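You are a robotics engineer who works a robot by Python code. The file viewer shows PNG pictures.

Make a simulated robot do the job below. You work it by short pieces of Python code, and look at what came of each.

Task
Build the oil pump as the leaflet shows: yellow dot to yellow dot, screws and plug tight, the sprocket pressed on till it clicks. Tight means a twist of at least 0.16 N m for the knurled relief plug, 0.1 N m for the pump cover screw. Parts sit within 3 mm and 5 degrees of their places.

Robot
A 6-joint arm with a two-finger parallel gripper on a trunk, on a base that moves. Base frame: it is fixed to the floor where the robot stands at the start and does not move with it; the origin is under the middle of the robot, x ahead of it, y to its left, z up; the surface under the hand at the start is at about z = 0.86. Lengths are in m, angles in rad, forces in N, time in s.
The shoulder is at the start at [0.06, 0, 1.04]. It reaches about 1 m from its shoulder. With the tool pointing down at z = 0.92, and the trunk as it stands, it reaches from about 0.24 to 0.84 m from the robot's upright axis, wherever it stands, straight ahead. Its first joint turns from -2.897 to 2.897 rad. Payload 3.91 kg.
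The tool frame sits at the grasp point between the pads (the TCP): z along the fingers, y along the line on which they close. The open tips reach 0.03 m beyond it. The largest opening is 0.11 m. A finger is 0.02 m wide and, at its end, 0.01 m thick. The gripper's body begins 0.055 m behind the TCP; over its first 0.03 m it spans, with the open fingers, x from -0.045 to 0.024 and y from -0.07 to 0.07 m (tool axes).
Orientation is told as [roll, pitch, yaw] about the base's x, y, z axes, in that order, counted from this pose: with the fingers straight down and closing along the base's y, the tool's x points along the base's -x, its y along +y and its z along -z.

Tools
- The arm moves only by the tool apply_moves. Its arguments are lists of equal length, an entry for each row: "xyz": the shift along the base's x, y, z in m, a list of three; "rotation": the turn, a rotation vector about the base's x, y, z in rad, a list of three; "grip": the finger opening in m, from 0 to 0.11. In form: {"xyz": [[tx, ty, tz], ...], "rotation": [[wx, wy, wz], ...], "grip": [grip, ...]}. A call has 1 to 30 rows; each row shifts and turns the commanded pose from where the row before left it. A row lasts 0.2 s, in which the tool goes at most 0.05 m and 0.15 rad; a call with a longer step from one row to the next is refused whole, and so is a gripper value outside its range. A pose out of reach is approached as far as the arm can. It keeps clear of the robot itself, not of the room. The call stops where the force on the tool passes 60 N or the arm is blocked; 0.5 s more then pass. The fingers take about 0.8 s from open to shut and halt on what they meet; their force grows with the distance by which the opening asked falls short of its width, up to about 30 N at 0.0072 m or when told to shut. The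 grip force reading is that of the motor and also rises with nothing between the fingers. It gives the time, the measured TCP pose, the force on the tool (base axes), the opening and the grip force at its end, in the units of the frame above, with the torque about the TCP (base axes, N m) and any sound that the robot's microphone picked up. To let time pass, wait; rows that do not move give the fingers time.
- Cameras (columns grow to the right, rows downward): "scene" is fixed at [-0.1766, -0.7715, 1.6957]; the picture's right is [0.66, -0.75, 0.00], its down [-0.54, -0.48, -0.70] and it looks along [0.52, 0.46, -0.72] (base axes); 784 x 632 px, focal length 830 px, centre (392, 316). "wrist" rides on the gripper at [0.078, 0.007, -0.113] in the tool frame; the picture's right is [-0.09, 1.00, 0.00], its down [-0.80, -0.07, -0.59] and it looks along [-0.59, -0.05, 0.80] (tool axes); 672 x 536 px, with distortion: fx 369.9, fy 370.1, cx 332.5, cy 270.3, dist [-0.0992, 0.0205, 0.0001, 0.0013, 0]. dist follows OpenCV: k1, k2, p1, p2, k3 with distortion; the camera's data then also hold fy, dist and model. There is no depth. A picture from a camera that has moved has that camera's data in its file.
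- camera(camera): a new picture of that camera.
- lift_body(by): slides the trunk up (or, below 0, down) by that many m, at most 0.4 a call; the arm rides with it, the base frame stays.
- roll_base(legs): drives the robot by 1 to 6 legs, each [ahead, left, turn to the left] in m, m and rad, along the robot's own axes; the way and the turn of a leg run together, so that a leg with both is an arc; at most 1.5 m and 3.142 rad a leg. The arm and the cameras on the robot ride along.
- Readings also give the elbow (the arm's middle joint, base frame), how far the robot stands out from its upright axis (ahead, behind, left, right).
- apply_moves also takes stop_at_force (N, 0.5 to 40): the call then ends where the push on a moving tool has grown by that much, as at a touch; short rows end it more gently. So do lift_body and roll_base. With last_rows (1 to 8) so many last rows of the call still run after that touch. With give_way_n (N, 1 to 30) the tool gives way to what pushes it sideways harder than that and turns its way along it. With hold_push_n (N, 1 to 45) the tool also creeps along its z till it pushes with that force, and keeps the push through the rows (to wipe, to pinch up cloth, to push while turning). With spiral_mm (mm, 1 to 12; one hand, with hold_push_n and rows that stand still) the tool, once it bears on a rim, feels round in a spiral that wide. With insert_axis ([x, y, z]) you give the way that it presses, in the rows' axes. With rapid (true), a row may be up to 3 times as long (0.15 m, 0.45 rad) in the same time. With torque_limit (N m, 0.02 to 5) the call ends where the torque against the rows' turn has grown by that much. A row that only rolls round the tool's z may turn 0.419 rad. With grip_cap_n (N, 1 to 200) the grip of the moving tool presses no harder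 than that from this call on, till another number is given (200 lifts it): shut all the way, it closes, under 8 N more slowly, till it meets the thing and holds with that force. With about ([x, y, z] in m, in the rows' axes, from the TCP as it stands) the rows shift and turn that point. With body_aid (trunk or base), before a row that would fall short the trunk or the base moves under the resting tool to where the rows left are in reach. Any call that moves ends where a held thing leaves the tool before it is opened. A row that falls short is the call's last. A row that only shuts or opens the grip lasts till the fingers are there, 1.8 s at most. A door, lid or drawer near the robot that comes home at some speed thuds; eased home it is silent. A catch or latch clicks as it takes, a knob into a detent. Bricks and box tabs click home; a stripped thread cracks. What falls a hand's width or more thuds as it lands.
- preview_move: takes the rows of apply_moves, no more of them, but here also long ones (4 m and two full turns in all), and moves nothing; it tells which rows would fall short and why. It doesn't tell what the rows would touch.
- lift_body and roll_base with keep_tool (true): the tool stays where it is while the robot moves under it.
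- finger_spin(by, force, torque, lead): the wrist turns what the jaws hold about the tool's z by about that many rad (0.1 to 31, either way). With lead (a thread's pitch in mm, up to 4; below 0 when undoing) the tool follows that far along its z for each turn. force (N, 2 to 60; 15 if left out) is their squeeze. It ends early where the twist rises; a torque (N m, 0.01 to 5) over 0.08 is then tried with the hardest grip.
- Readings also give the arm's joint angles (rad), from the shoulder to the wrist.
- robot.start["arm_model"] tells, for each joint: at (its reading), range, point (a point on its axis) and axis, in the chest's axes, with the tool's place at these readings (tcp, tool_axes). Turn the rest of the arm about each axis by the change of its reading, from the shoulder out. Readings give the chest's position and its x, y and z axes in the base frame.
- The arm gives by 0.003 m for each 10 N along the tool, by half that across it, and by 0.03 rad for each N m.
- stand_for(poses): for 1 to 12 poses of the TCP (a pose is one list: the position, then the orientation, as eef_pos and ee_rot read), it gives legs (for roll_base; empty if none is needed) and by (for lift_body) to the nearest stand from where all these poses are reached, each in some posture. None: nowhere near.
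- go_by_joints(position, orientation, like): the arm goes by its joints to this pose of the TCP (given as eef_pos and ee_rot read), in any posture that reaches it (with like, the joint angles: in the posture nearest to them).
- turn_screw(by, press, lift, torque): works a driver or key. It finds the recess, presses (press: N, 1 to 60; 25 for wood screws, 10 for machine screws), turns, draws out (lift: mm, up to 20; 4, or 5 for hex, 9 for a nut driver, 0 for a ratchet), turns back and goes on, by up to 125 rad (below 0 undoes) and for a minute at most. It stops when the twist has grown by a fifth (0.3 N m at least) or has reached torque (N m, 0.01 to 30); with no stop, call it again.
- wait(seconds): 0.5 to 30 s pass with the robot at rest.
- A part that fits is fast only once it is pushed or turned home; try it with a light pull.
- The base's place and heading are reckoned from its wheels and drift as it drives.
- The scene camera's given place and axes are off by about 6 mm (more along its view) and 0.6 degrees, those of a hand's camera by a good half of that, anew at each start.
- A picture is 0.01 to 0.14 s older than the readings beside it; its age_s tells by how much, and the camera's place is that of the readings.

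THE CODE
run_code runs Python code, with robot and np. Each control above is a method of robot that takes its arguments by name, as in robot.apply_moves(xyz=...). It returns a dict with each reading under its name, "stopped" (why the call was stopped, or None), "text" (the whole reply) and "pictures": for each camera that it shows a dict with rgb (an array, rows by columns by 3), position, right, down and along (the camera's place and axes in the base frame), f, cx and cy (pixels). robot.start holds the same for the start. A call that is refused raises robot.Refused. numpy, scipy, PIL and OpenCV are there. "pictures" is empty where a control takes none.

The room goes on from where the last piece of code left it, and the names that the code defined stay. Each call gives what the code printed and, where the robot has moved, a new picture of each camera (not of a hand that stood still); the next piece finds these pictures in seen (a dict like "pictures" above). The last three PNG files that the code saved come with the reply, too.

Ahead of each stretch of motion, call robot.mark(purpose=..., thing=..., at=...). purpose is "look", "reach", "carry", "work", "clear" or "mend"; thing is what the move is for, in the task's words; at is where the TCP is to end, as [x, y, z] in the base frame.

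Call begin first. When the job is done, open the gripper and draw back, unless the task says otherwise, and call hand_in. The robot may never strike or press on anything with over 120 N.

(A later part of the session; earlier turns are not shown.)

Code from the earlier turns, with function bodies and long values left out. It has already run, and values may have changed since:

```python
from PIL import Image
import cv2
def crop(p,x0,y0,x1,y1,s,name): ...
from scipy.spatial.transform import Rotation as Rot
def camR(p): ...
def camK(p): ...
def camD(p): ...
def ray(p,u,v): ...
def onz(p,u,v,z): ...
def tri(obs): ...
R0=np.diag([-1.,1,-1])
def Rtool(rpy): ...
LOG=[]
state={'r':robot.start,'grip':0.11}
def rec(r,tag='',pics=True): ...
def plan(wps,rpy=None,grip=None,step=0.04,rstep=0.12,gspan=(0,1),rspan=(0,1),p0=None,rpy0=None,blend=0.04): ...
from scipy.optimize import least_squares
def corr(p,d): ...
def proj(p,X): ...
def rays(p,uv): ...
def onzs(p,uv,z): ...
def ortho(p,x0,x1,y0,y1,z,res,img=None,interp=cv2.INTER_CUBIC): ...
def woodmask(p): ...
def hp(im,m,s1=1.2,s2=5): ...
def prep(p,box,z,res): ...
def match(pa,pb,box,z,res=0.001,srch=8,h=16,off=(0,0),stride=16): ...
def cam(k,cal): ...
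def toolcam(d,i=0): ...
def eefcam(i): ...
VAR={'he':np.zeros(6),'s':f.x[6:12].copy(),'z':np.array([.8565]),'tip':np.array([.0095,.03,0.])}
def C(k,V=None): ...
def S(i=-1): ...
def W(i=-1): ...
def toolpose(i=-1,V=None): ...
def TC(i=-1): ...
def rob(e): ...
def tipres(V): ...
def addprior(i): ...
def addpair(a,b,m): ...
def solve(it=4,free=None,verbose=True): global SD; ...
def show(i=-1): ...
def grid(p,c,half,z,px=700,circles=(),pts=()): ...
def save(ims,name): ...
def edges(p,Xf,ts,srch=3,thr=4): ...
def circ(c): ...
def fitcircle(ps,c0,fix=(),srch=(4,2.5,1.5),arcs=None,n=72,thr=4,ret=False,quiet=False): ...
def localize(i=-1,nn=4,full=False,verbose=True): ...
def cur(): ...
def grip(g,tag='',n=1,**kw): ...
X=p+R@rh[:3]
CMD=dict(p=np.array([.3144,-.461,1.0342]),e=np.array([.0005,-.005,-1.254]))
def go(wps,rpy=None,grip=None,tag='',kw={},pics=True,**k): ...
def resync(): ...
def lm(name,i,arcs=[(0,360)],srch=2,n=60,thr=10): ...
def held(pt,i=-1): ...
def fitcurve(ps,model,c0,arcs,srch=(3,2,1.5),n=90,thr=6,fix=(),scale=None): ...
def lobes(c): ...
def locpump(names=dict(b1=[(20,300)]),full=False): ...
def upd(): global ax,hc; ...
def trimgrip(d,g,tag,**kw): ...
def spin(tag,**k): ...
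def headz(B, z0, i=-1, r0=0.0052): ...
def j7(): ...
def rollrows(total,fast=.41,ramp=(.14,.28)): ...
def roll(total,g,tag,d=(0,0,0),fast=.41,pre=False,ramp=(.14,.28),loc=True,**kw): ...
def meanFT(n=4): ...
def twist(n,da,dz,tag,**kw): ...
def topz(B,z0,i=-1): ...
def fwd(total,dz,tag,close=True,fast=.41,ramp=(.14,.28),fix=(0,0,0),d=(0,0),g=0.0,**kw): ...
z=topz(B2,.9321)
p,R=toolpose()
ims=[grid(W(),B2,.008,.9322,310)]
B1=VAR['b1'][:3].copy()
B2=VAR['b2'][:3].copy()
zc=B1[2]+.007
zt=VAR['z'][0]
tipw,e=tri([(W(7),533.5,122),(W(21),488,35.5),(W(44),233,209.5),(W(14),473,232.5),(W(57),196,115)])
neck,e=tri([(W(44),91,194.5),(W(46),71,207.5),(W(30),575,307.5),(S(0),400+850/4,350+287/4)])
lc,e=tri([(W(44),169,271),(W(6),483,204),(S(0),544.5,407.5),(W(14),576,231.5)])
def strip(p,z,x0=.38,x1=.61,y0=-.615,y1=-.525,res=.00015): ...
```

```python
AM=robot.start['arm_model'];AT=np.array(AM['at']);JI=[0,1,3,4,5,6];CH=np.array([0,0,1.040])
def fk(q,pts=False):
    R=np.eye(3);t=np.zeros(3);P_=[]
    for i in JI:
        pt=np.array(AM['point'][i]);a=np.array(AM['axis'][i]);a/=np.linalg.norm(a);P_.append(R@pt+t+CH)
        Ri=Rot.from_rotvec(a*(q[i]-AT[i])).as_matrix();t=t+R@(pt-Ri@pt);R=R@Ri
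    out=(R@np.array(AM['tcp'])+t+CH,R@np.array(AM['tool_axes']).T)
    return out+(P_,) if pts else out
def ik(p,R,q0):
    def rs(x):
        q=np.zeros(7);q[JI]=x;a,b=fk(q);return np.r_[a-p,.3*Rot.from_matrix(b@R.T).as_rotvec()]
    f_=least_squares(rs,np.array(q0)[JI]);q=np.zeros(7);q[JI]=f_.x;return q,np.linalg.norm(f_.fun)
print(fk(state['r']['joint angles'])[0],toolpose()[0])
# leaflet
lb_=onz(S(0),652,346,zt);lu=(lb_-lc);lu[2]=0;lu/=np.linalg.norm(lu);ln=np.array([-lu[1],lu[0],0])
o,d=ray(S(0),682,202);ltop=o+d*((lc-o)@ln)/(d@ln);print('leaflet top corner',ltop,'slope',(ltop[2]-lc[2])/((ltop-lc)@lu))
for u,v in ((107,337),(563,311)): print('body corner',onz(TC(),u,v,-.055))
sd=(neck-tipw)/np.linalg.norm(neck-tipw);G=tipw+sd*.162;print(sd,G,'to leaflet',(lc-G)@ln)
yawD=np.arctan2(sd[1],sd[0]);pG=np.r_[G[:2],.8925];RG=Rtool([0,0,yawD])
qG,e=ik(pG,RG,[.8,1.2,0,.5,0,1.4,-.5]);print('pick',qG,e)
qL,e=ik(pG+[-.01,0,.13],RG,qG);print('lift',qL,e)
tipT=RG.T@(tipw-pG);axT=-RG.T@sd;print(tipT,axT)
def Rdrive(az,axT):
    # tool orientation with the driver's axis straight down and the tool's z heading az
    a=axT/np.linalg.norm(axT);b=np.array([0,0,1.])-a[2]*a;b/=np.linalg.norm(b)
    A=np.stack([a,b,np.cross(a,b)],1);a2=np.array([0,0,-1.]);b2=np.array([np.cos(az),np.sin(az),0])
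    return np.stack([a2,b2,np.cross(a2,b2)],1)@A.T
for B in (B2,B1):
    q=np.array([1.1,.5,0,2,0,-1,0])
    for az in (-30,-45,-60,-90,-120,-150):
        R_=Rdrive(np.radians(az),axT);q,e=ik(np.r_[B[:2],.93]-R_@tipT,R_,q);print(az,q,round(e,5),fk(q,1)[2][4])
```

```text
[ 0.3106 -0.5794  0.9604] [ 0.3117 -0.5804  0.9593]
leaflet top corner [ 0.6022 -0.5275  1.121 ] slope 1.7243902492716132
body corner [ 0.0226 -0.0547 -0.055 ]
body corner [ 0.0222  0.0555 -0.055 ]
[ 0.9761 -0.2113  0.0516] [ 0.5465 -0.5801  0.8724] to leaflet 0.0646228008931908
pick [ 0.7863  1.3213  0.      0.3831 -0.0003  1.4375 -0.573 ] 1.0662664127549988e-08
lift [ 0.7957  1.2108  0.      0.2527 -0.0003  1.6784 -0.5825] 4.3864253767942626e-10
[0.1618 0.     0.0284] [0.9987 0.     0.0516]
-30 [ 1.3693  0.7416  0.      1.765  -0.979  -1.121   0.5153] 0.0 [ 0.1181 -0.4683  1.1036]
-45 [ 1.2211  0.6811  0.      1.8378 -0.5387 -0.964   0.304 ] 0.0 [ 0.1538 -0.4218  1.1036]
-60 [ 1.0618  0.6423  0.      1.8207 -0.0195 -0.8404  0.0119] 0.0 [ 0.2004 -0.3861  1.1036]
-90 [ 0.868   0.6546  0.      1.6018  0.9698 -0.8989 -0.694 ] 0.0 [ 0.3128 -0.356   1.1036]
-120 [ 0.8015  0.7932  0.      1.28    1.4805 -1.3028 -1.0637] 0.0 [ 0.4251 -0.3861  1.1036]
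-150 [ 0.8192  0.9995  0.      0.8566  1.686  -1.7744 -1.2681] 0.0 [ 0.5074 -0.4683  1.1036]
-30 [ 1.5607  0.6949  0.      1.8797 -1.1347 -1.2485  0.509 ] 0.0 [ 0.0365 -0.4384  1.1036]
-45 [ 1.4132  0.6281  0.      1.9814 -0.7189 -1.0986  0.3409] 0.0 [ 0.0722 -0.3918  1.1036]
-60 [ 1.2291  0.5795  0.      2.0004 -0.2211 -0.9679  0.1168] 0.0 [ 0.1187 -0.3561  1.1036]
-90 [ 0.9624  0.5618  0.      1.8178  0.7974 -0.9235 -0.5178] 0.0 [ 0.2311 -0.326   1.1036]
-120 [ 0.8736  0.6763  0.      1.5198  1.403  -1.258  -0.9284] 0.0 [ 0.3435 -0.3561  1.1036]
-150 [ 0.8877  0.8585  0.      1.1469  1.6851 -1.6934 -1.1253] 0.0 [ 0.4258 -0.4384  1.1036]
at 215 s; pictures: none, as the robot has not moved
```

```python
def body(q):
    p,R,P_=fk(q,True);w=P_[4];a5=P_[3]
    q2=np.array(q,float).copy();q2[5]+=1e-3;ax6=Rot.from_matrix(fk(q2)[1]@R.T).as_rotvec()/1e-3
    fe=w+ax6*.065
    sp_=[(a5+(fe-a5)*t,.052-.005*t) for t in np.linspace(-.3,1,14)]+[(w+(fe-w)*t,.047) for t in (-.1,.25,.5,.75)]+[(w+R[:,2]*s_,.043) for s_ in (.02,.04,.06,.08)]
    for x in (-.018,.018):
        for y in (-.05,.05):
            for z in (-.06,-.075,-.09,-.105): sp_.append((p+R@[x,y,z],.007))
    sp_+=[(p+R@[.088,.007,-.125],.026),(p+R@[-.035,0,-.085],.025)]
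    return sp_
def overlay(i,q):
    im=LOG[i]['s']['rgb'].copy();im=(255*(im/255.)**.6).astype(np.uint8);im=cv2.resize(im,None,fx=2,fy=2);s=S(i)
    for c,r_ in body(q):
        u=proj(s,c)[0]*2;cv2.circle(im,(int(u[0]),int(u[1])),int(2*830*r_/((c-s['position'])@s['along'])),(0,255,0),1)
    return im
q3,_=ik(*toolpose(3),[.2,.5,0,1.8,0,.8,.2]);q7,_=ik(*toolpose(7),[1.1,.8,0,1.1,0,1.1,.4])
save([overlay(3,q3)[0:700,150:900],overlay(7,q7)[380:1080,480:1280]],'a.png')
sdir=(ltop-lc)/np.linalg.norm(ltop-lc);sl=np.linalg.norm(ltop-lc);lw=0.4205
def leafdist(c):
    d=c-lc;return np.linalg.norm(d-sdir*np.clip(d@sdir,0,sl)-ln*np.clip(d@ln,0,lw))
def clear(q): return min(leafdist(c)-r_ for c,r_ in body(q))
def pickpose(s_,beta,gam):
    G=tipw+sd*s_;R=Rot.from_euler('z',yawD).as_matrix()@Rot.from_euler('XY',[beta,-gam]).as_matrix()@R0
    return G-R[:,2]*.02,R
for s_ in (.145,.162):
  for b in (0,10,15,20,25):
    o=[]
    for g_ in (0,5,10,15,20,25):
        p_,R_=pickpose(s_,np.radians(b),np.radians(g_));q,e=ik(p_,R_,qG);o.append(f'{clear(q)*1000:5.0f}/j4={q[3]:.2f}'+('!' if e>1e-4 else ' '))
    print(s_,b,*o)
```

```text
0.145 0   -34/j4=0.48    -19/j4=0.58     -4/j4=0.66      9/j4=0.73      9/j4=0.79     10/j4=0.85 
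0.145 10    -2/j4=0.27     11/j4=0.39     22/j4=0.49     23/j4=0.57     23/j4=0.65     23/j4=0.71 
0.145 15    12/j4=0.14     25/j4=0.28     31/j4=0.39     30/j4=0.49     30/j4=0.57     29/j4=0.64 
0.145 20    24/j4=-0.05     38/j4=0.16     38/j4=0.29     37/j4=0.40     37/j4=0.49     36/j4=0.57 
0.145 25    31/j4=-0.32!    47/j4=-0.01     46/j4=0.17     45/j4=0.30     44/j4=0.41     43/j4=0.49 
0.162 0   -37/j4=0.38    -31/j4=0.49    -17/j4=0.58     -2/j4=0.66      9/j4=0.73     10/j4=0.79 
0.162 10   -10/j4=0.13      1/j4=0.29     14/j4=0.40     24/j4=0.50     24/j4=0.58     23/j4=0.65 
0.162 15     2/j4=-0.06     16/j4=0.16     28/j4=0.30     32/j4=0.41     30/j4=0.50     29/j4=0.58 
0.162 20    11/j4=-0.31!    28/j4=-0.01     40/j4=0.18     39/j4=0.31     37/j4=0.41     35/j4=0.50 
0.162 25    23/j4=-0.32!    35/j4=-0.33!    48/j4=0.03     46/j4=0.20     44/j4=0.32     42/j4=0.42
at 215 s; pictures: a.png
```

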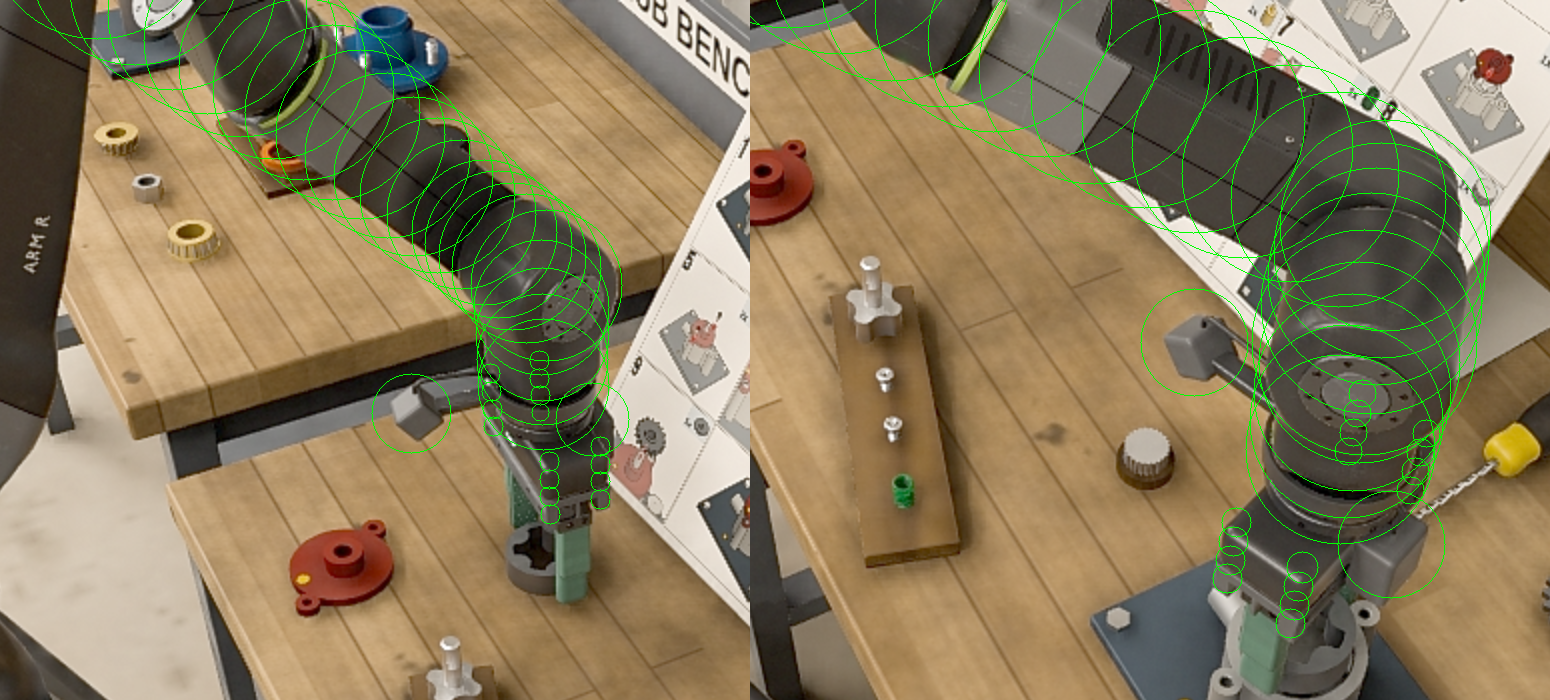

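```python
def eul(R,near):
    e=Rot.from_matrix(R@R0).as_euler('xyz');e[2]+=2*np.pi*np.round((near-e[2])/(2*np.pi));return e
def simrows(rows,p0=None,e0=None,q0=None):
    p=(CMD['p'] if p0 is None else np.array(p0)).copy();R=Rtool(CMD['e'] if e0 is None else e0);q=np.array(state['r']['joint angles'] if q0 is None else q0);out=[]
    for d,w in zip(rows['xyz'],rows['rotation']):
        p=p+d;R=Rot.from_rotvec(w).as_matrix()@R;q,e=ik(p,R,q);out.append((p,R,q,clear(q),e))
    print('rows',len(out),'min clear mm %.0f'%(1000*min(o[3] for o in out)),'max ik err %.4f'%max(o[4] for o in out),'end q',q);return out
SG=.157;G=tipw+sd*SG
_,RG=pickpose(SG,np.radians(7),np.radians(15));pG=G-RG[:,2]*.0245;eG=eul(RG,-.2);print(pG,eG)
c=CMD['p']+[0,0,.002]
wps=[[c[0],c[1],1.02],pG-RG[:,2]*.13,pG-RG[:,2]*.045];kk=dict(rspan=(.12,.8),gspan=(.3,.8),step=.045,rstep=.145,blend=.05)
rows=plan(wps,eG,.042,p0=c,rpy0=CMD['e'],**kk);o=simrows(rows,p0=c);print([round(x[3]*1000) for x in o])
```

```text
[ 0.5348 -0.5805  0.8957] [ 0.1264 -0.2598 -0.2458]
rows 31 min clear mm 25 max ik err 0.0000 end q [ 0.8853  1.1557  0.      0.5766  0.2668  1.2855 -0.7156]
[145, 149, 153, 157, 156, 152, 146, 142, 139, 138, 139, 135, 124, 114, 106, 99, 94, 89, 84, 76, 69, 62, 56, 52, 46, 40, 34, 30, 27, 25, 25]
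at 215 s; pictures: none, as the robot has not moved
```

```python
robot.mark(purpose='clear',thing='pump cover screw',at=[B2[0],B2[1],0.961])
r=robot.apply_moves(xyz=[[0,0,.002],[0,0,0]],rotation=[[0,0,0]]*2,grip=[.02,.02]);state['grip']=.02;rec(r,'screw B released');CMD['p'][2]+=.002;LOG[-1]['nomatch']=True
localize(verbose=False);resync();print(CMD)
robot.mark(purpose='reach',thing='screwdriver',at=pG.tolist())
kk['rspan']=(.1,.86);c=CMD['p'];wps[0]=[c[0],c[1],1.02]
r=go(wps,eG,.042,'above driver',**kk);print(r['joint angles'])
localize();p,R=toolpose();print((p-CMD['p'])*1000)
def zplane(p,O,ex,ey,hx,hy,res):
    xs=np.arange(-hx,hx,res)+res/2;ys=np.arange(hy,-hy,-res)-res/2;X,Y=np.meshgrid(xs,ys)
    uv=proj(p,O+X.reshape(-1,1)*ex+Y.reshape(-1,1)*ey)-.5
    im=cv2.remap(p['rgb'],uv[:,0].reshape(X.shape).astype(np.float32),uv[:,1].reshape(X.shape).astype(np.float32),cv2.INTER_CUBIC)
    im=(255*(im/255.)**.7).astype(np.uint8).copy()
    for x in np.arange(-np.floor(hx/.005)*.005,hx,.005):
        for y in np.arange(-np.floor(hy/.005)*.005,hy,.005): cv2.circle(im,(int((x+hx)/res),int((hy-y)/res)),2 if abs(y)<1e-6 or abs(x)<1e-6 else 1,(255,0,255) if abs(y)<1e-6 or abs(x)<1e-6 else (0,255,255),-1)
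    return im
def alongview(p,O,a,hx,hy,res):
    v=O-p['position'];n=np.cross(a,v);n/=np.linalg.norm(n);return zplane(p,O,a,n,hx,hy,res)
Image.fromarray(np.vstack([alongview(p_,G,sd,.085,.022,.00012) for p_ in (W(),S(0),W(31))])).save('a.png')
```

```text
[64] screw B released t=215.6 pos=[0.312, -0.5818, 0.9597] rot=[0.001, -0.001, -3.012] F=[0.4, 0.8, 0.2] T=[0.0, 0.01, -0.01] gap=0.0203 gf=0.1 stopped=None
   extra {"joints allow a turn about the tool's z of": [1.047, -4.887]}
view 64 tool [ 0.3122 -0.5817  0.9601] [ 0.0027 -0.0021 -3.0131] minus reading [ 0.4588 -0.0687  0.1858]
{'p': array([ 0.3122, -0.5817,  0.9601]), 'e': array([ 0.0027, -0.0021, -3.0131])}
[65] above driver t=222.1 pos=[0.5221, -0.5815, 0.9386] rot=[0.132, -0.251, -0.246] F=[-0.8, 0.3, -0.5] T=[0.0, 0.01, 0.02] gap=0.0425 gf=0.0 stopped=None
   extra {"joints allow a turn about the tool's z of": [3.665, -2.269]}
[0.883, 1.15, 0.0, 0.581, 0.265, 1.293, -0.712]
matches {'s': (24, 0.15), 9: (6, 0.26)}
view 65 tool [ 0.5229 -0.5822  0.9393] [ 0.1324 -0.2519 -0.2452] minus reading [ 0.3528 -0.1827 -0.1981]
[0.5808 1.0276 0.5457]
at 222 s; pictures: scene, wrist, a.png
```

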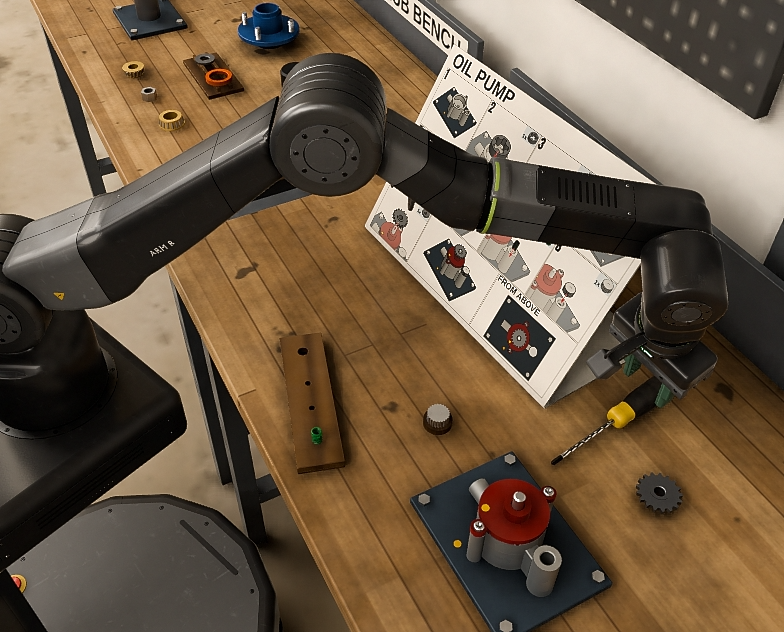

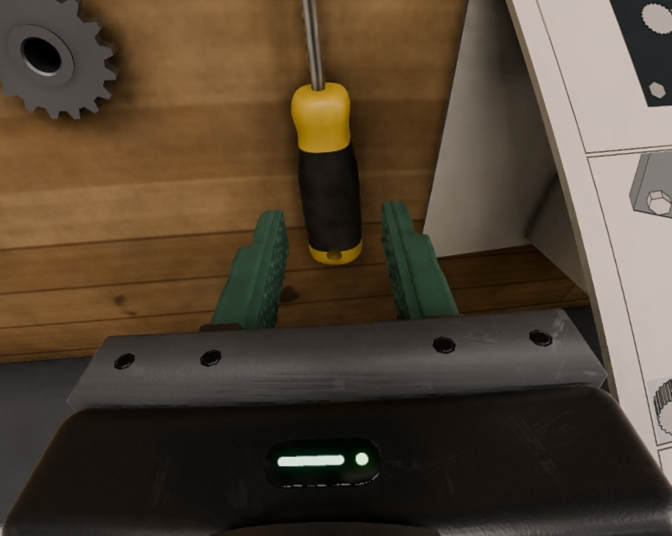

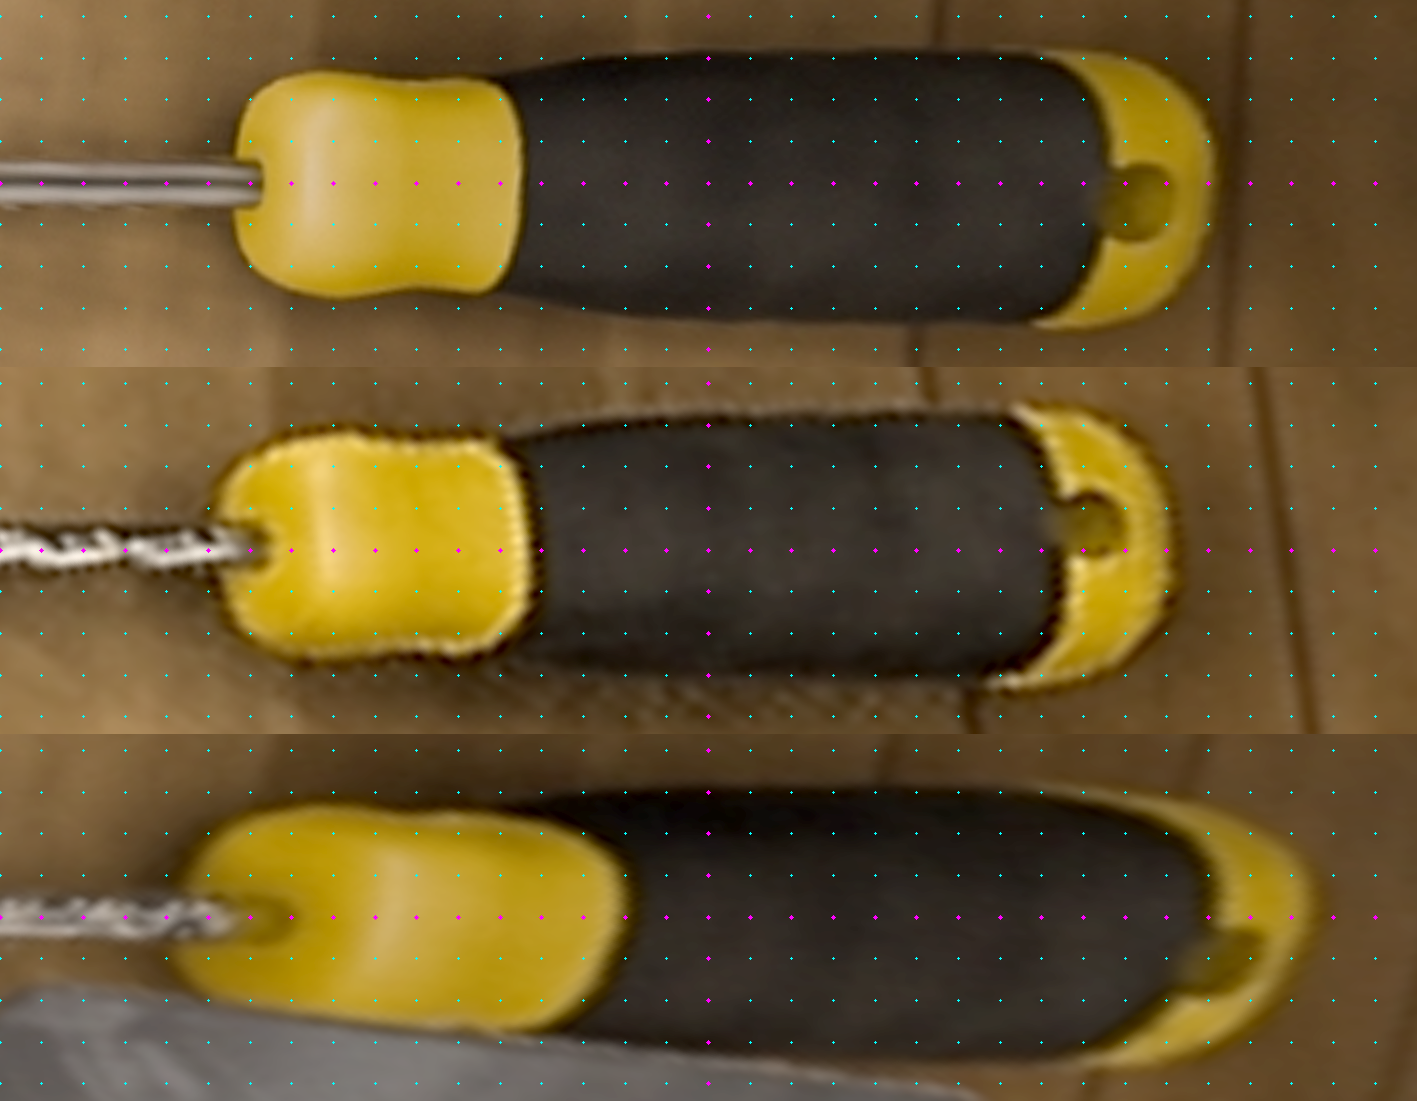

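```python
def sil(p,A,Bp,r_,side):
    def fn(t):
        X=A+np.outer(t,Bp-A);n=np.cross(Bp-A,X-p['position']);n/=np.linalg.norm(n,axis=1)[:,None];return X+side*r_*n
    return fn
def fitaxis(items,mk,x0,prior=None,srch=(2.5,1.5,1.2),thr=6):
    """items: (cam, s0, s1, index of radius); mk(x)->(tip, dir, radii)"""
    x=np.array(x0,float)
    for sr in srch:
        A,d,rr=mk(x);E=[]
        for p_,s0,s1,k in items:
            for side in (-1,1):
                e=edges(p_,sil(p_,A,A+d,rr[k],side),np.arange(s0,s1,.001),sr,thr)
                if e: E.append((p_,k,side,e))
        def rs(x):
            A,d,rr=mk(x);o=[((proj(p_,sil(p_,A,A+d,rr[k],side)(e[0]))-e[1])*e[2]).sum(1) for p_,k,side,e in E]
            if prior: o.append(prior(x))
            return np.concatenate(o)
        ff=least_squares(rs,x,loss='soft_l1',f_scale=.3,x_scale=.001);x=ff.x
    print('axis fit',np.round(x*1000,2),'res %.2f n %d'%(np.median(abs(ff.fun)),len(ff.fun)));return mk(x)
nl=np.cross([0,0,1.],sd);nl/=np.linalg.norm(nl);nu=np.cross(sd,nl)
def mk(x):
    d=sd+nl*x[2]*10+nu*x[3]*10;return tipw+nl*x[0]+nu*x[1],d/np.linalg.norm(d),x[4:]
items=[(W(i),.005,.014,0) for i in (9,21,25,46,57,16,32,35,56)]+[(W(i),.02,.09,0) for i in (21,44,46,56,31)]+[(W(65),.065,.095,0),(W(44),.118,.122,1),(W(46),.118,.122,1),(W(65),.12,.124,2),(W(65),.157,.19,3),(S(0),.157,.19,4),(W(31),.157,.19,5)]
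tipw,sd,rr=fitaxis(items,mk,[0,0,0,0,.0026,.0125,.0125,.016,.016,.016]);G=tipw+sd*SG;print(tipw,sd,G)
Image.fromarray(np.vstack([np.hstack([alongview(W(i),tipw+sd*.005,sd,.015,.007,.00006) for i in ii]) for ii in ((9,25,46),(57,32,35),(63,58,21))])).save('a.png')
pG=G-RG[:,2]*.0245
print('lowest finger corner over bench',min((pG+RG@[x,y,.0312])[2]-zt for x in (-.01,.01) for y in (-.031,.031)))
```

```text
axis fit [ 0.47 -0.17 -0.63  1.89  2.2  12.65 12.23 16.06 15.95 16.43] res 0.21 n 701
[ 0.3885 -0.5454  0.8639] [ 0.9736 -0.2172  0.0705] [ 0.5414 -0.5795  0.875 ]
lowest finger corner over bench 0.0030242932184341154
at 222 s; pictures: a.png
```

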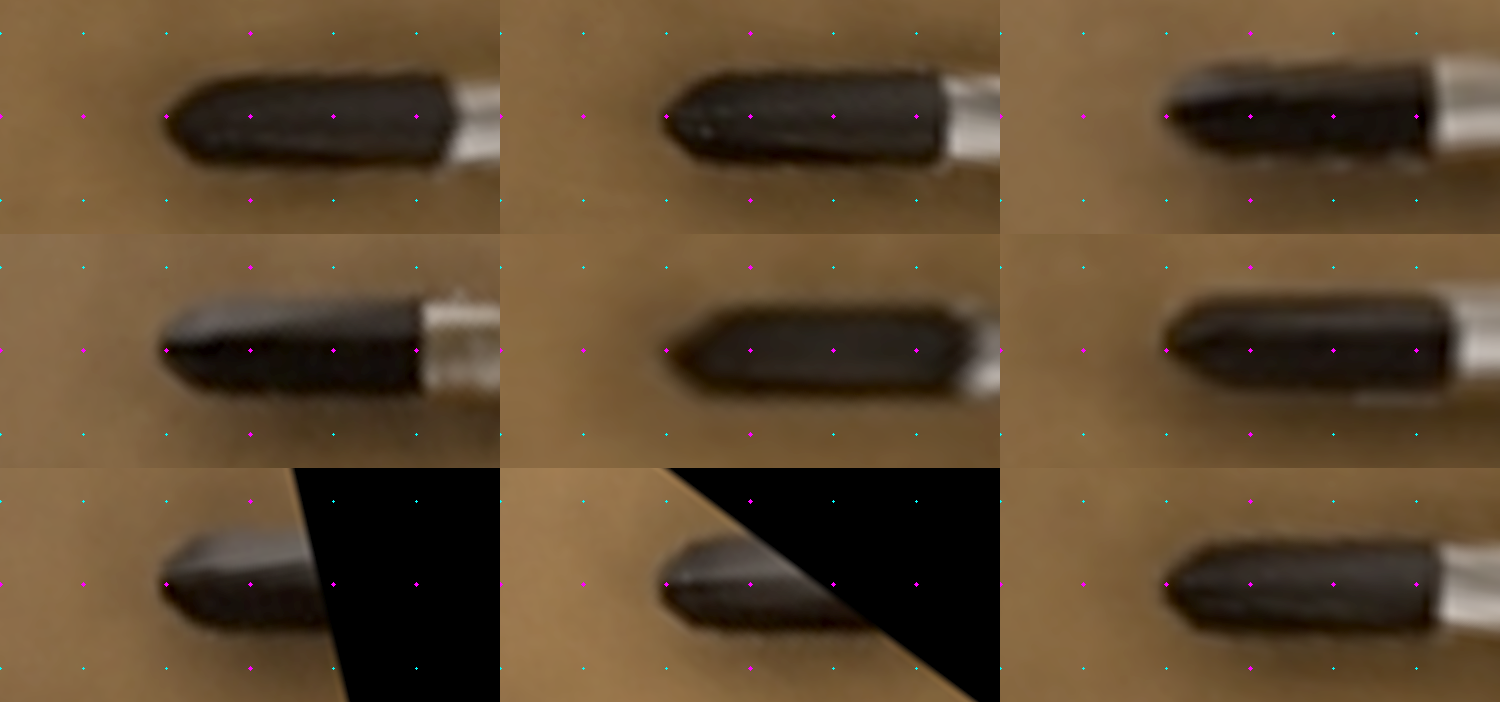

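```python
p,R=toolpose();off=p-CMD['p'];pG=G-R[:,2]*.0235
r=go([pG-off*.8],None,None,'at driver',step=.02);localize();p,R=toolpose();print(R.T@(G-p)*1000)
iD0=len(LOG)-1;CMD_pick=(CMD['p'].copy(),CMD['e'].copy());q_pick=list(r['joint angles'])
if abs(r['contact_force'][2])<4:
    r=grip(0.0,'driver gripped');localize();iD1=len(LOG)-1
    Image.fromarray(np.vstack([alongview(p_,G,sd,.085,.022,.00012) for p_ in (W(iD0),W(iD1))]+[alongview(S(iD1),tipw+sd*.07,sd,.085,.022,.00012)])).save('a.png')
```

```text
[66] at driver t=223.4 pos=[0.5373, -0.5813, 0.8973] rot=[0.132, -0.251, -0.245] F=[0.3, 0.0, 0.0] T=[0.02, 0.0, -0.01] gap=0.0425 gf=0.1 stopped=None
   extra {"joints allow a turn about the tool's z of": [3.665, -2.269]}
matches {'s': (19, 0.11), 65: (20, 0.19)}
view 66 tool [ 0.5353 -0.5814  0.8971] [ 0.1317 -0.2517 -0.2449] minus reading [-0.9746  0.0046 -0.094 ]
[ 0.2467  0.3016 23.0594]
[67] driver gripped t=224.4 pos=[0.5365, -0.5824, 0.8973] rot=[0.13, -0.252, -0.245] F=[0.4, 0.1, 0.7] T=[-0.02, 0.02, 0.03] gap=0.0313 gf=29.9 stopped=None
   extra {'mean force': [-0.02, -0.2, 0.33], "joints allow a turn about the tool's z of": [3.665, -2.269]}
matches {'s': (18, 0.07), 66: (20, 0.13), 65: (20, 0.12)}
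view 67 tool [ 0.5354 -0.5816  0.8965] [ 0.1307 -0.2533 -0.2443] minus reading [-0.6184  0.7696 -0.2921]
at 224 s; pictures: scene, wrist, a.png
```

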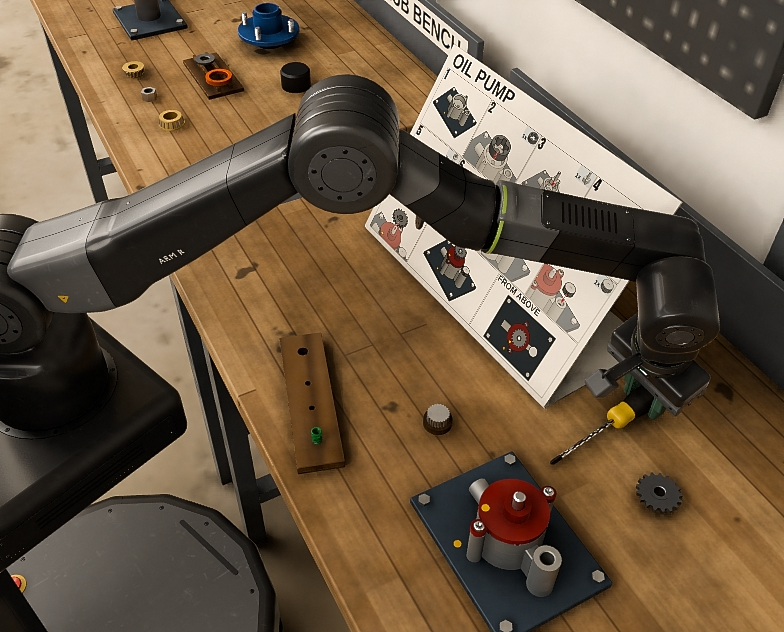

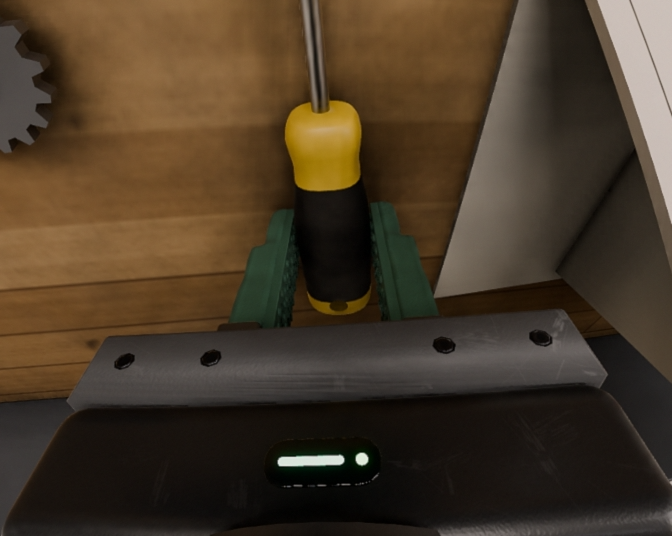

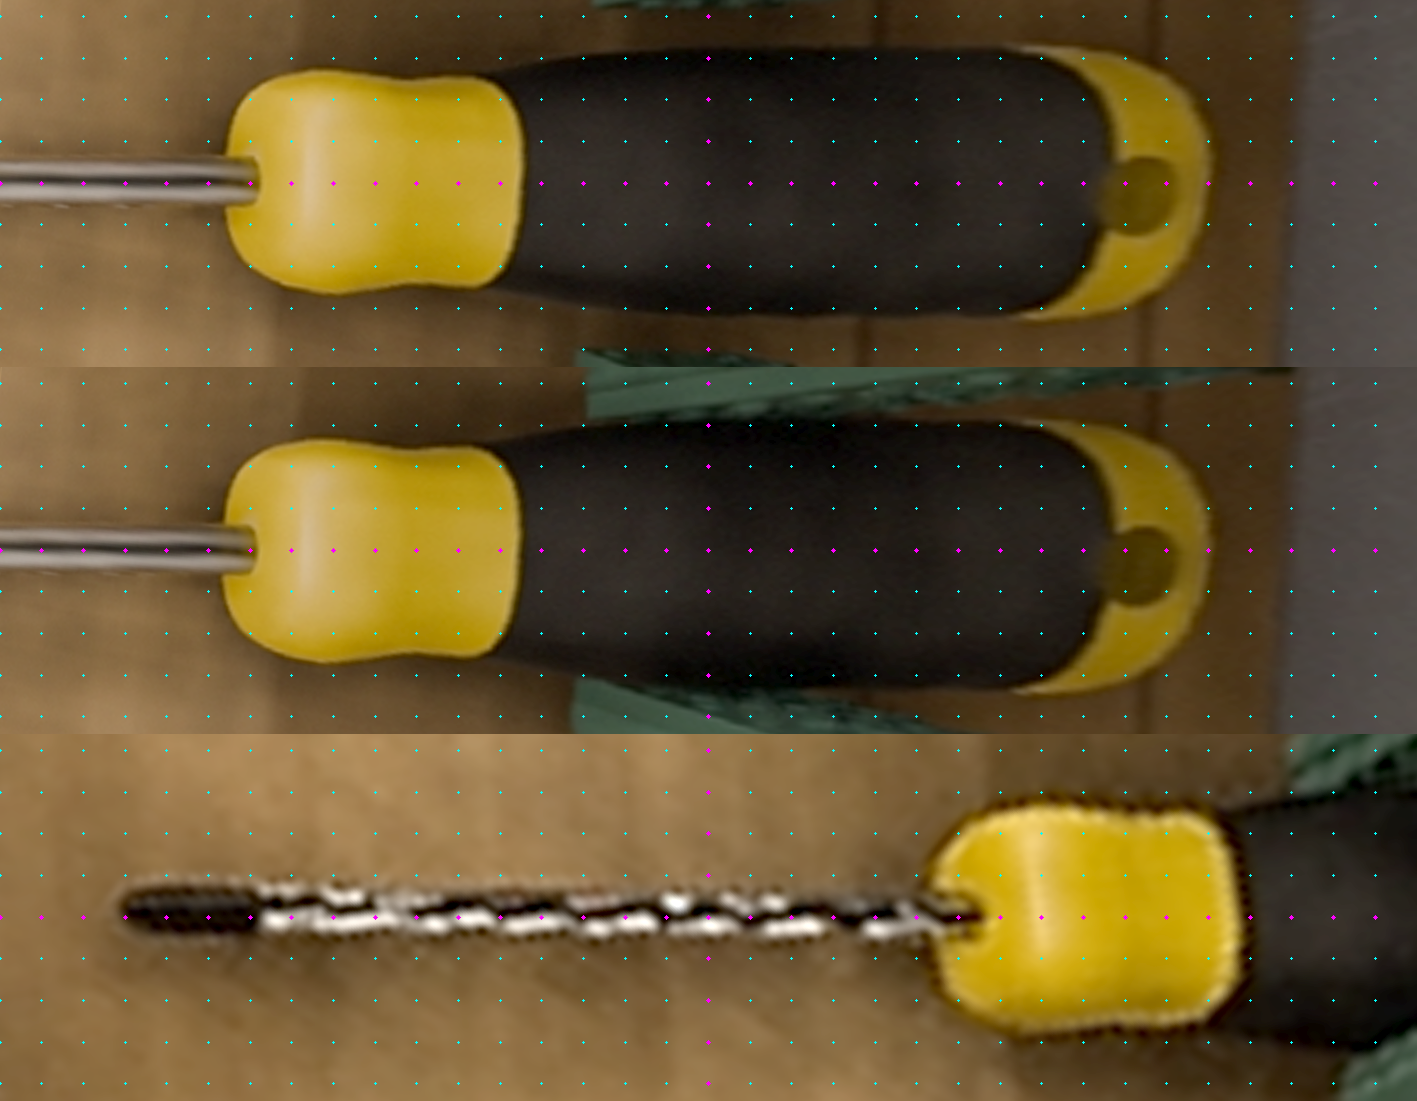

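```python
p,R=toolpose();p_pick,R_pick=p.copy(),R.copy()
tipT=R.T@(tipw+nl*.0006-sd*.0003-p);GT=R.T@(G-nl*.0004-sd*.0003-p);axT=(tipT-GT)/np.linalg.norm(tipT-GT);print(tipT,GT,axT)
for B in (B2,B1):
    q=np.array([1.3,.7,0,1.8,-1,-1.2,.5])
    for az in (0,-15,-30,-45,-60,-90,-120,-135,-150):
        R_=Rdrive(np.radians(az),axT);q,e=ik(np.r_[B[:2],.929]-R_@tipT,R_,q);print(az,q,round(e,5),'leaf %.0f'%(clear(q)*1000),'lowest %.3f'%min(c[2]-r_ for c,r_ in body(q)))
pL=CMD['p']-R[:,2]*.15
rows=plan([pL],None,None,p0=CMD['p'],rpy0=CMD['e']);o=simrows(rows);qL=o[-1][2]
AZ0=np.radians(-40);RH=Rdrive(AZ0,axT);pH=np.r_[B2[:2],.985]-RH@tipT;qH,e=ik(pH,RH,[1.3,.7,0,1.8,-.6,-1.2,.3]);print(qH,e)
for t in np.linspace(0,1,11):
    q=qL+(qH-qL)*t;a,b=fk(q);print(round(t,1),a,'tip',a+b@tipT,'leaf %.0f %.0f'%(clear(q)*1000,1000*min(leafdist(a+b@(tipT-axT*s_)) for s_ in (0,.1,.21))))
```

```text
[ 0.1549  0.001  -0.0064] [0.0006 0.0001 0.0223] [ 0.9832  0.0054 -0.1826]
0 [ 1.5007  1.0114  0.      1.4279 -1.399  -1.6654  0.6985] 0.0 leaf 280 lowest 0.947
-15 [ 1.4492  0.9275  0.      1.62   -1.1512 -1.5157  0.5411] 0.0 leaf 267 lowest 0.947
-30 [ 1.3511  0.8604  0.      1.7608 -0.8256 -1.397   0.3751] 0.0 leaf 249 lowest 0.947
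-45 [ 1.213   0.8116  0.      1.8341 -0.4367 -1.3021  0.2003] 0.0 leaf 230 lowest 0.947
-60 [ 1.0621  0.7816  0.      1.8311 -0.0157 -1.2252  0.0021] 0.0 leaf 206 lowest 0.947
-90 [ 0.847   0.7887  0.      1.6346  0.7675 -1.2159 -0.4894] 0.0 leaf 153 lowest 0.947
-120 [ 0.7787  0.8993  0.      1.2978  1.2715 -1.4767 -0.9126] 0.0 leaf 84 lowest 0.947
-135 [ 0.7814  0.9841  0.      1.0947  1.4115 -1.6632 -1.0764] 0.0 leaf 47 lowest 0.947
-150 [ 0.801   1.0829  0.      0.8706  1.4869 -1.8656 -1.229 ] 0.0 leaf 7 lowest 0.947
0 [ 1.6605  0.9687  0.      1.533  -1.5318 -1.7707  0.6465] 0.0 leaf 349 lowest 0.947
-15 [ 1.6257  0.8892  0.      1.7255 -1.3009 -1.6266  0.5097] 0.0 leaf 338 lowest 0.947
-30 [ 1.5401  0.8229  0.      1.8808 -0.9923 -1.5163  0.3636] 0.0 leaf 321 lowest 0.947
-45 [ 1.4005  0.7725  0.      1.98   -0.6099 -1.4342  0.217 ] 0.0 leaf 303 lowest 0.947
-60 [ 1.2275  0.7381  0.      2.0066 -0.1812 -1.3634  0.065 ] 0.0 leaf 282 lowest 0.947
-90 [ 0.9463  0.7209  0.      1.8512  0.6411 -1.2907 -0.3402] 0.0 leaf 229 lowest 0.947
-120 [ 0.8497  0.8011  0.      1.5403  1.2107 -1.4718 -0.7578] 0.0 leaf 149 lowest 0.947
-135 [ 0.849   0.8717  0.      1.3565  1.3864 -1.633  -0.9191] 0.0 leaf 114 lowest 0.947
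-150 [ 0.8689  0.9546  0.      1.1597  1.5022 -1.817  -1.058 ] 0.0 leaf 82 lowest 0.947
rows 6 min clear mm 22 max ik err 0.0000 end q [ 0.9243  1.0502  0.      0.5015  0.2621  1.47   -0.7058]
[ 1.2641  0.7046  0.      1.8083 -0.5954 -1.223   0.3363] 2.5650198908486927e-13
0.0 [ 0.4936 -0.5919  1.0411] tip [ 0.3468 -0.5548  1.0075] leaf 78 88
0.1 [ 0.4674 -0.6336  1.0272] tip [ 0.3309 -0.5757  0.9816] leaf 103 146
0.2 [ 0.4371 -0.6695  1.0215] tip [ 0.3131 -0.6     0.9595] leaf 136 186
0.3 [ 0.4063 -0.697   1.0235] tip [ 0.2951 -0.6252  0.9426] leaf 167 223
0.4 [ 0.378  -0.7143  1.032 ] tip [ 0.2794 -0.6486  0.9319] leaf 183 247
0.5 [ 0.3543 -0.7199  1.0453] tip [ 0.2683 -0.6669  0.9276] leaf 201 266
0.6 [ 0.336  -0.7132  1.0617] tip [ 0.2641 -0.677   0.9292] leaf 219 276
0.7 [ 0.3229 -0.6939  1.0798] tip [ 0.2677 -0.6756  0.9361] leaf 233 275
0.8 [ 0.3135 -0.6623  1.0987] tip [ 0.2786 -0.6601  0.9476] leaf 237 260
0.9 [ 0.3053 -0.6193  1.1181] tip [ 0.2948 -0.6287  0.9637] leaf 245 234
1.0 [ 0.2958 -0.5667  1.1385] tip [ 0.3128 -0.5807  0.985 ] leaf 264 204
at 224 s; pictures: none, as the robot has not moved
```

```python
AZ0=np.radians(-30);RH=Rdrive(AZ0,axT);pH=np.r_[B2[:2],1.01]-RH@tipT
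robot.mark(purpose='carry',thing='screwdriver',at=(np.r_[B2[:2],.935]-RH@tipT).tolist())
pL=np.array([.46,-.575,1.135]);wL=CMD['p']-R[:,2]*.12
o=simrows(plan([wL,pL],None,None,p0=CMD['p'],rpy0=CMD['e']))
r=go([wL,pL],None,None,'driver lifted',step=.04);LOG[-1]['nomatch']=True;qL=np.array(r['joint angles']);eL=CMD['e'].copy()
qH,e=ik(pH,RH,[1.3,.7,0,1.8,-.8,-1.2,.3]);print(qL,qH,e)
for t in np.linspace(0,1,11):
    q=qL+(qH-qL)*t;a,b=fk(q);print(round(t,1),a,'tip',a+b@tipT,'leaf %.0f'%(clear(q)*1000))
Image.fromarray(np.vstack([alongview(TC(i),GT,-axT,.085,.022,.00012) for i in (iD1,len(LOG)-1)])).save('a.png')
```

```text
rows 8 min clear mm 23 max ik err 0.0000 end q [ 0.9489  0.9187  0.      0.4941  0.2639  1.6106 -0.6934]
[68] driver lifted t=226.5 pos=[0.4595, -0.5737, 1.1338] rot=[0.13, -0.252, -0.246] F=[0.6, 0.3, -1.4] T=[0.03, -0.02, -0.01] gap=0.0313 gf=30.2 stopped=None
   extra {"joints allow a turn about the tool's z of": [3.665, -2.269]}
[ 0.948  0.911  0.     0.504  0.264  1.614 -0.693] [ 1.3547  0.6997  0.      1.7398 -0.8613 -1.2776  0.5159] 1.3929778778135492e-09
0.0 [ 0.4585 -0.5718  1.1364] tip [ 0.3116 -0.5348  1.1035] leaf 150
0.1 [ 0.4298 -0.6251  1.1157] tip [ 0.2951 -0.5627  1.071 ] leaf 162
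0.2 [ 0.3956 -0.6718  1.1049] tip [ 0.2754 -0.5962  1.0426] leaf 192
0.3 [ 0.3615 -0.7083  1.1034] tip [ 0.2549 -0.6318  1.0206] leaf 228
0.4 [ 0.3323 -0.7322  1.1089] tip [ 0.2375 -0.6655  1.0058] leaf 242
0.5 [ 0.3112 -0.742   1.1185] tip [ 0.2272 -0.6927  0.9977] leaf 255
0.6 [ 0.2991 -0.7367  1.1292] tip [ 0.2275 -0.7086  0.9946] leaf 270
0.7 [ 0.2948 -0.716   1.139 ] tip [ 0.2391 -0.7084  0.9945] leaf 285
0.8 [ 0.2952 -0.6802  1.1472] tip [ 0.2605 -0.6883  0.9963] leaf 281
0.9 [ 0.2963 -0.6306  1.1548] tip [ 0.2872 -0.6457  1.0007] leaf 279
1.0 [ 0.2936 -0.5698  1.1635] tip [ 0.3128 -0.5807  1.01  ] leaf 288
at 226 s; pictures: scene, wrist, a.png
```

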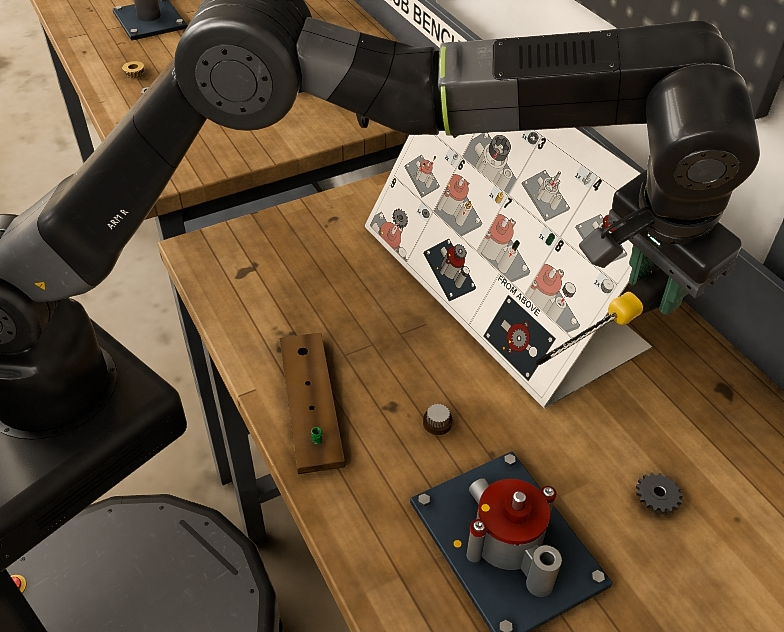

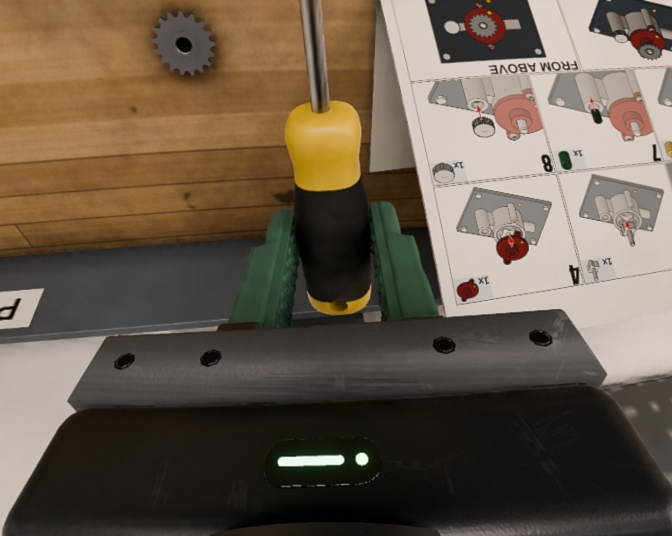

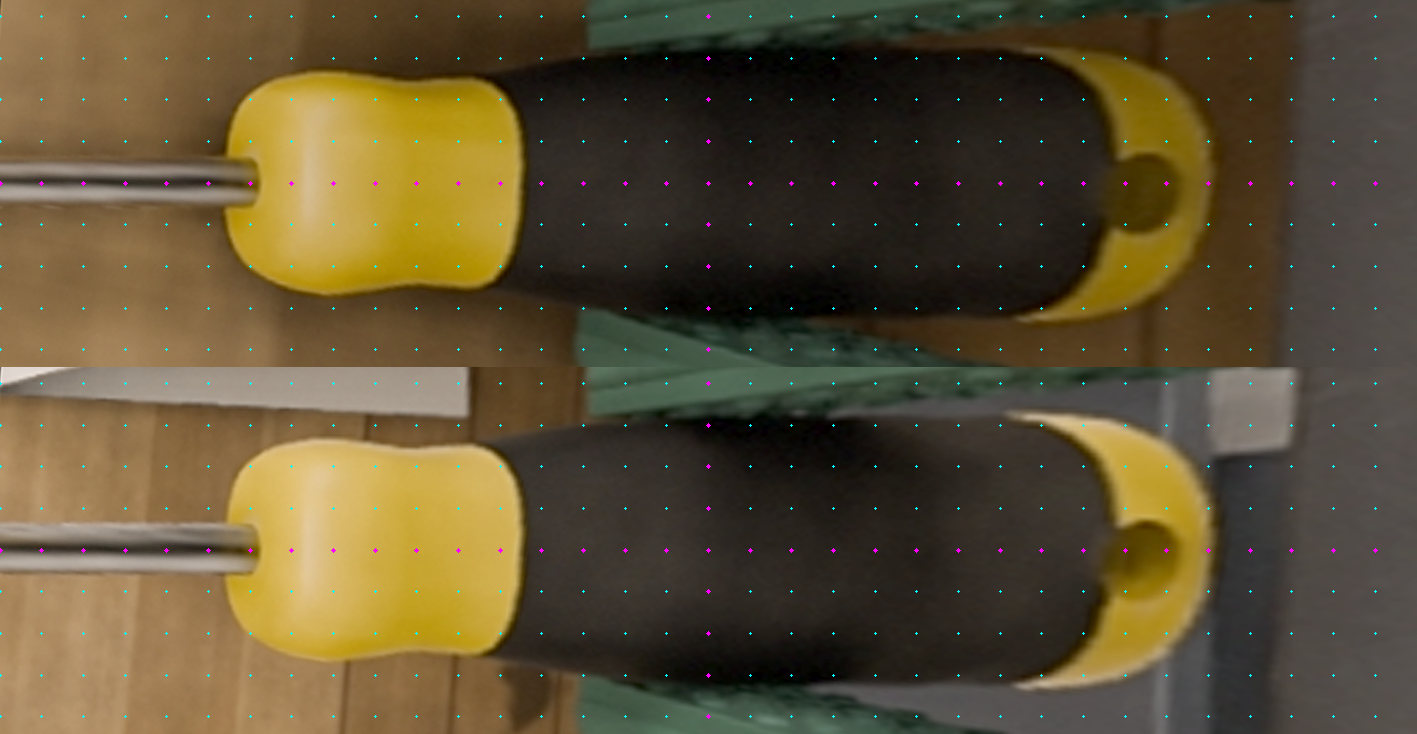

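```python
eH=Rot.from_matrix(RH@R0).as_euler('xyz');print(eH)
r=robot.go_by_joints(position=pH.tolist(),orientation=eH.tolist(),like=qH.tolist());rec(r,'driver upright');LOG[-1]['nomatch']=True;print(r['joint angles'])
addprior(len(LOG)-1);solve(4,free=[len(LOG)-1]);X=held(tipT);print(X)
p,R=toolpose()
Image.fromarray(np.vstack([alongview(TC(),GT,-axT,.085,.022,.00012),alongview(S(),X-R@axT*.07,-R@axT,.085,.022,.00012)])).save('a.png')
```

```text
[-3.1118 -1.3871  2.5877]
Traceback (most recent call last):
  File "code66", line 3, in <module>
    r=robot.go_by_joints(position=pH.tolist(),orientation=eH.tolist(),like=qH.tolist());rec(r,'driver upright');LOG[-1]['nomatch']=True;print(r['joint angles'])
Refused: it found no way there; nothing moved
at 226 s; pictures: scene, wrist
```

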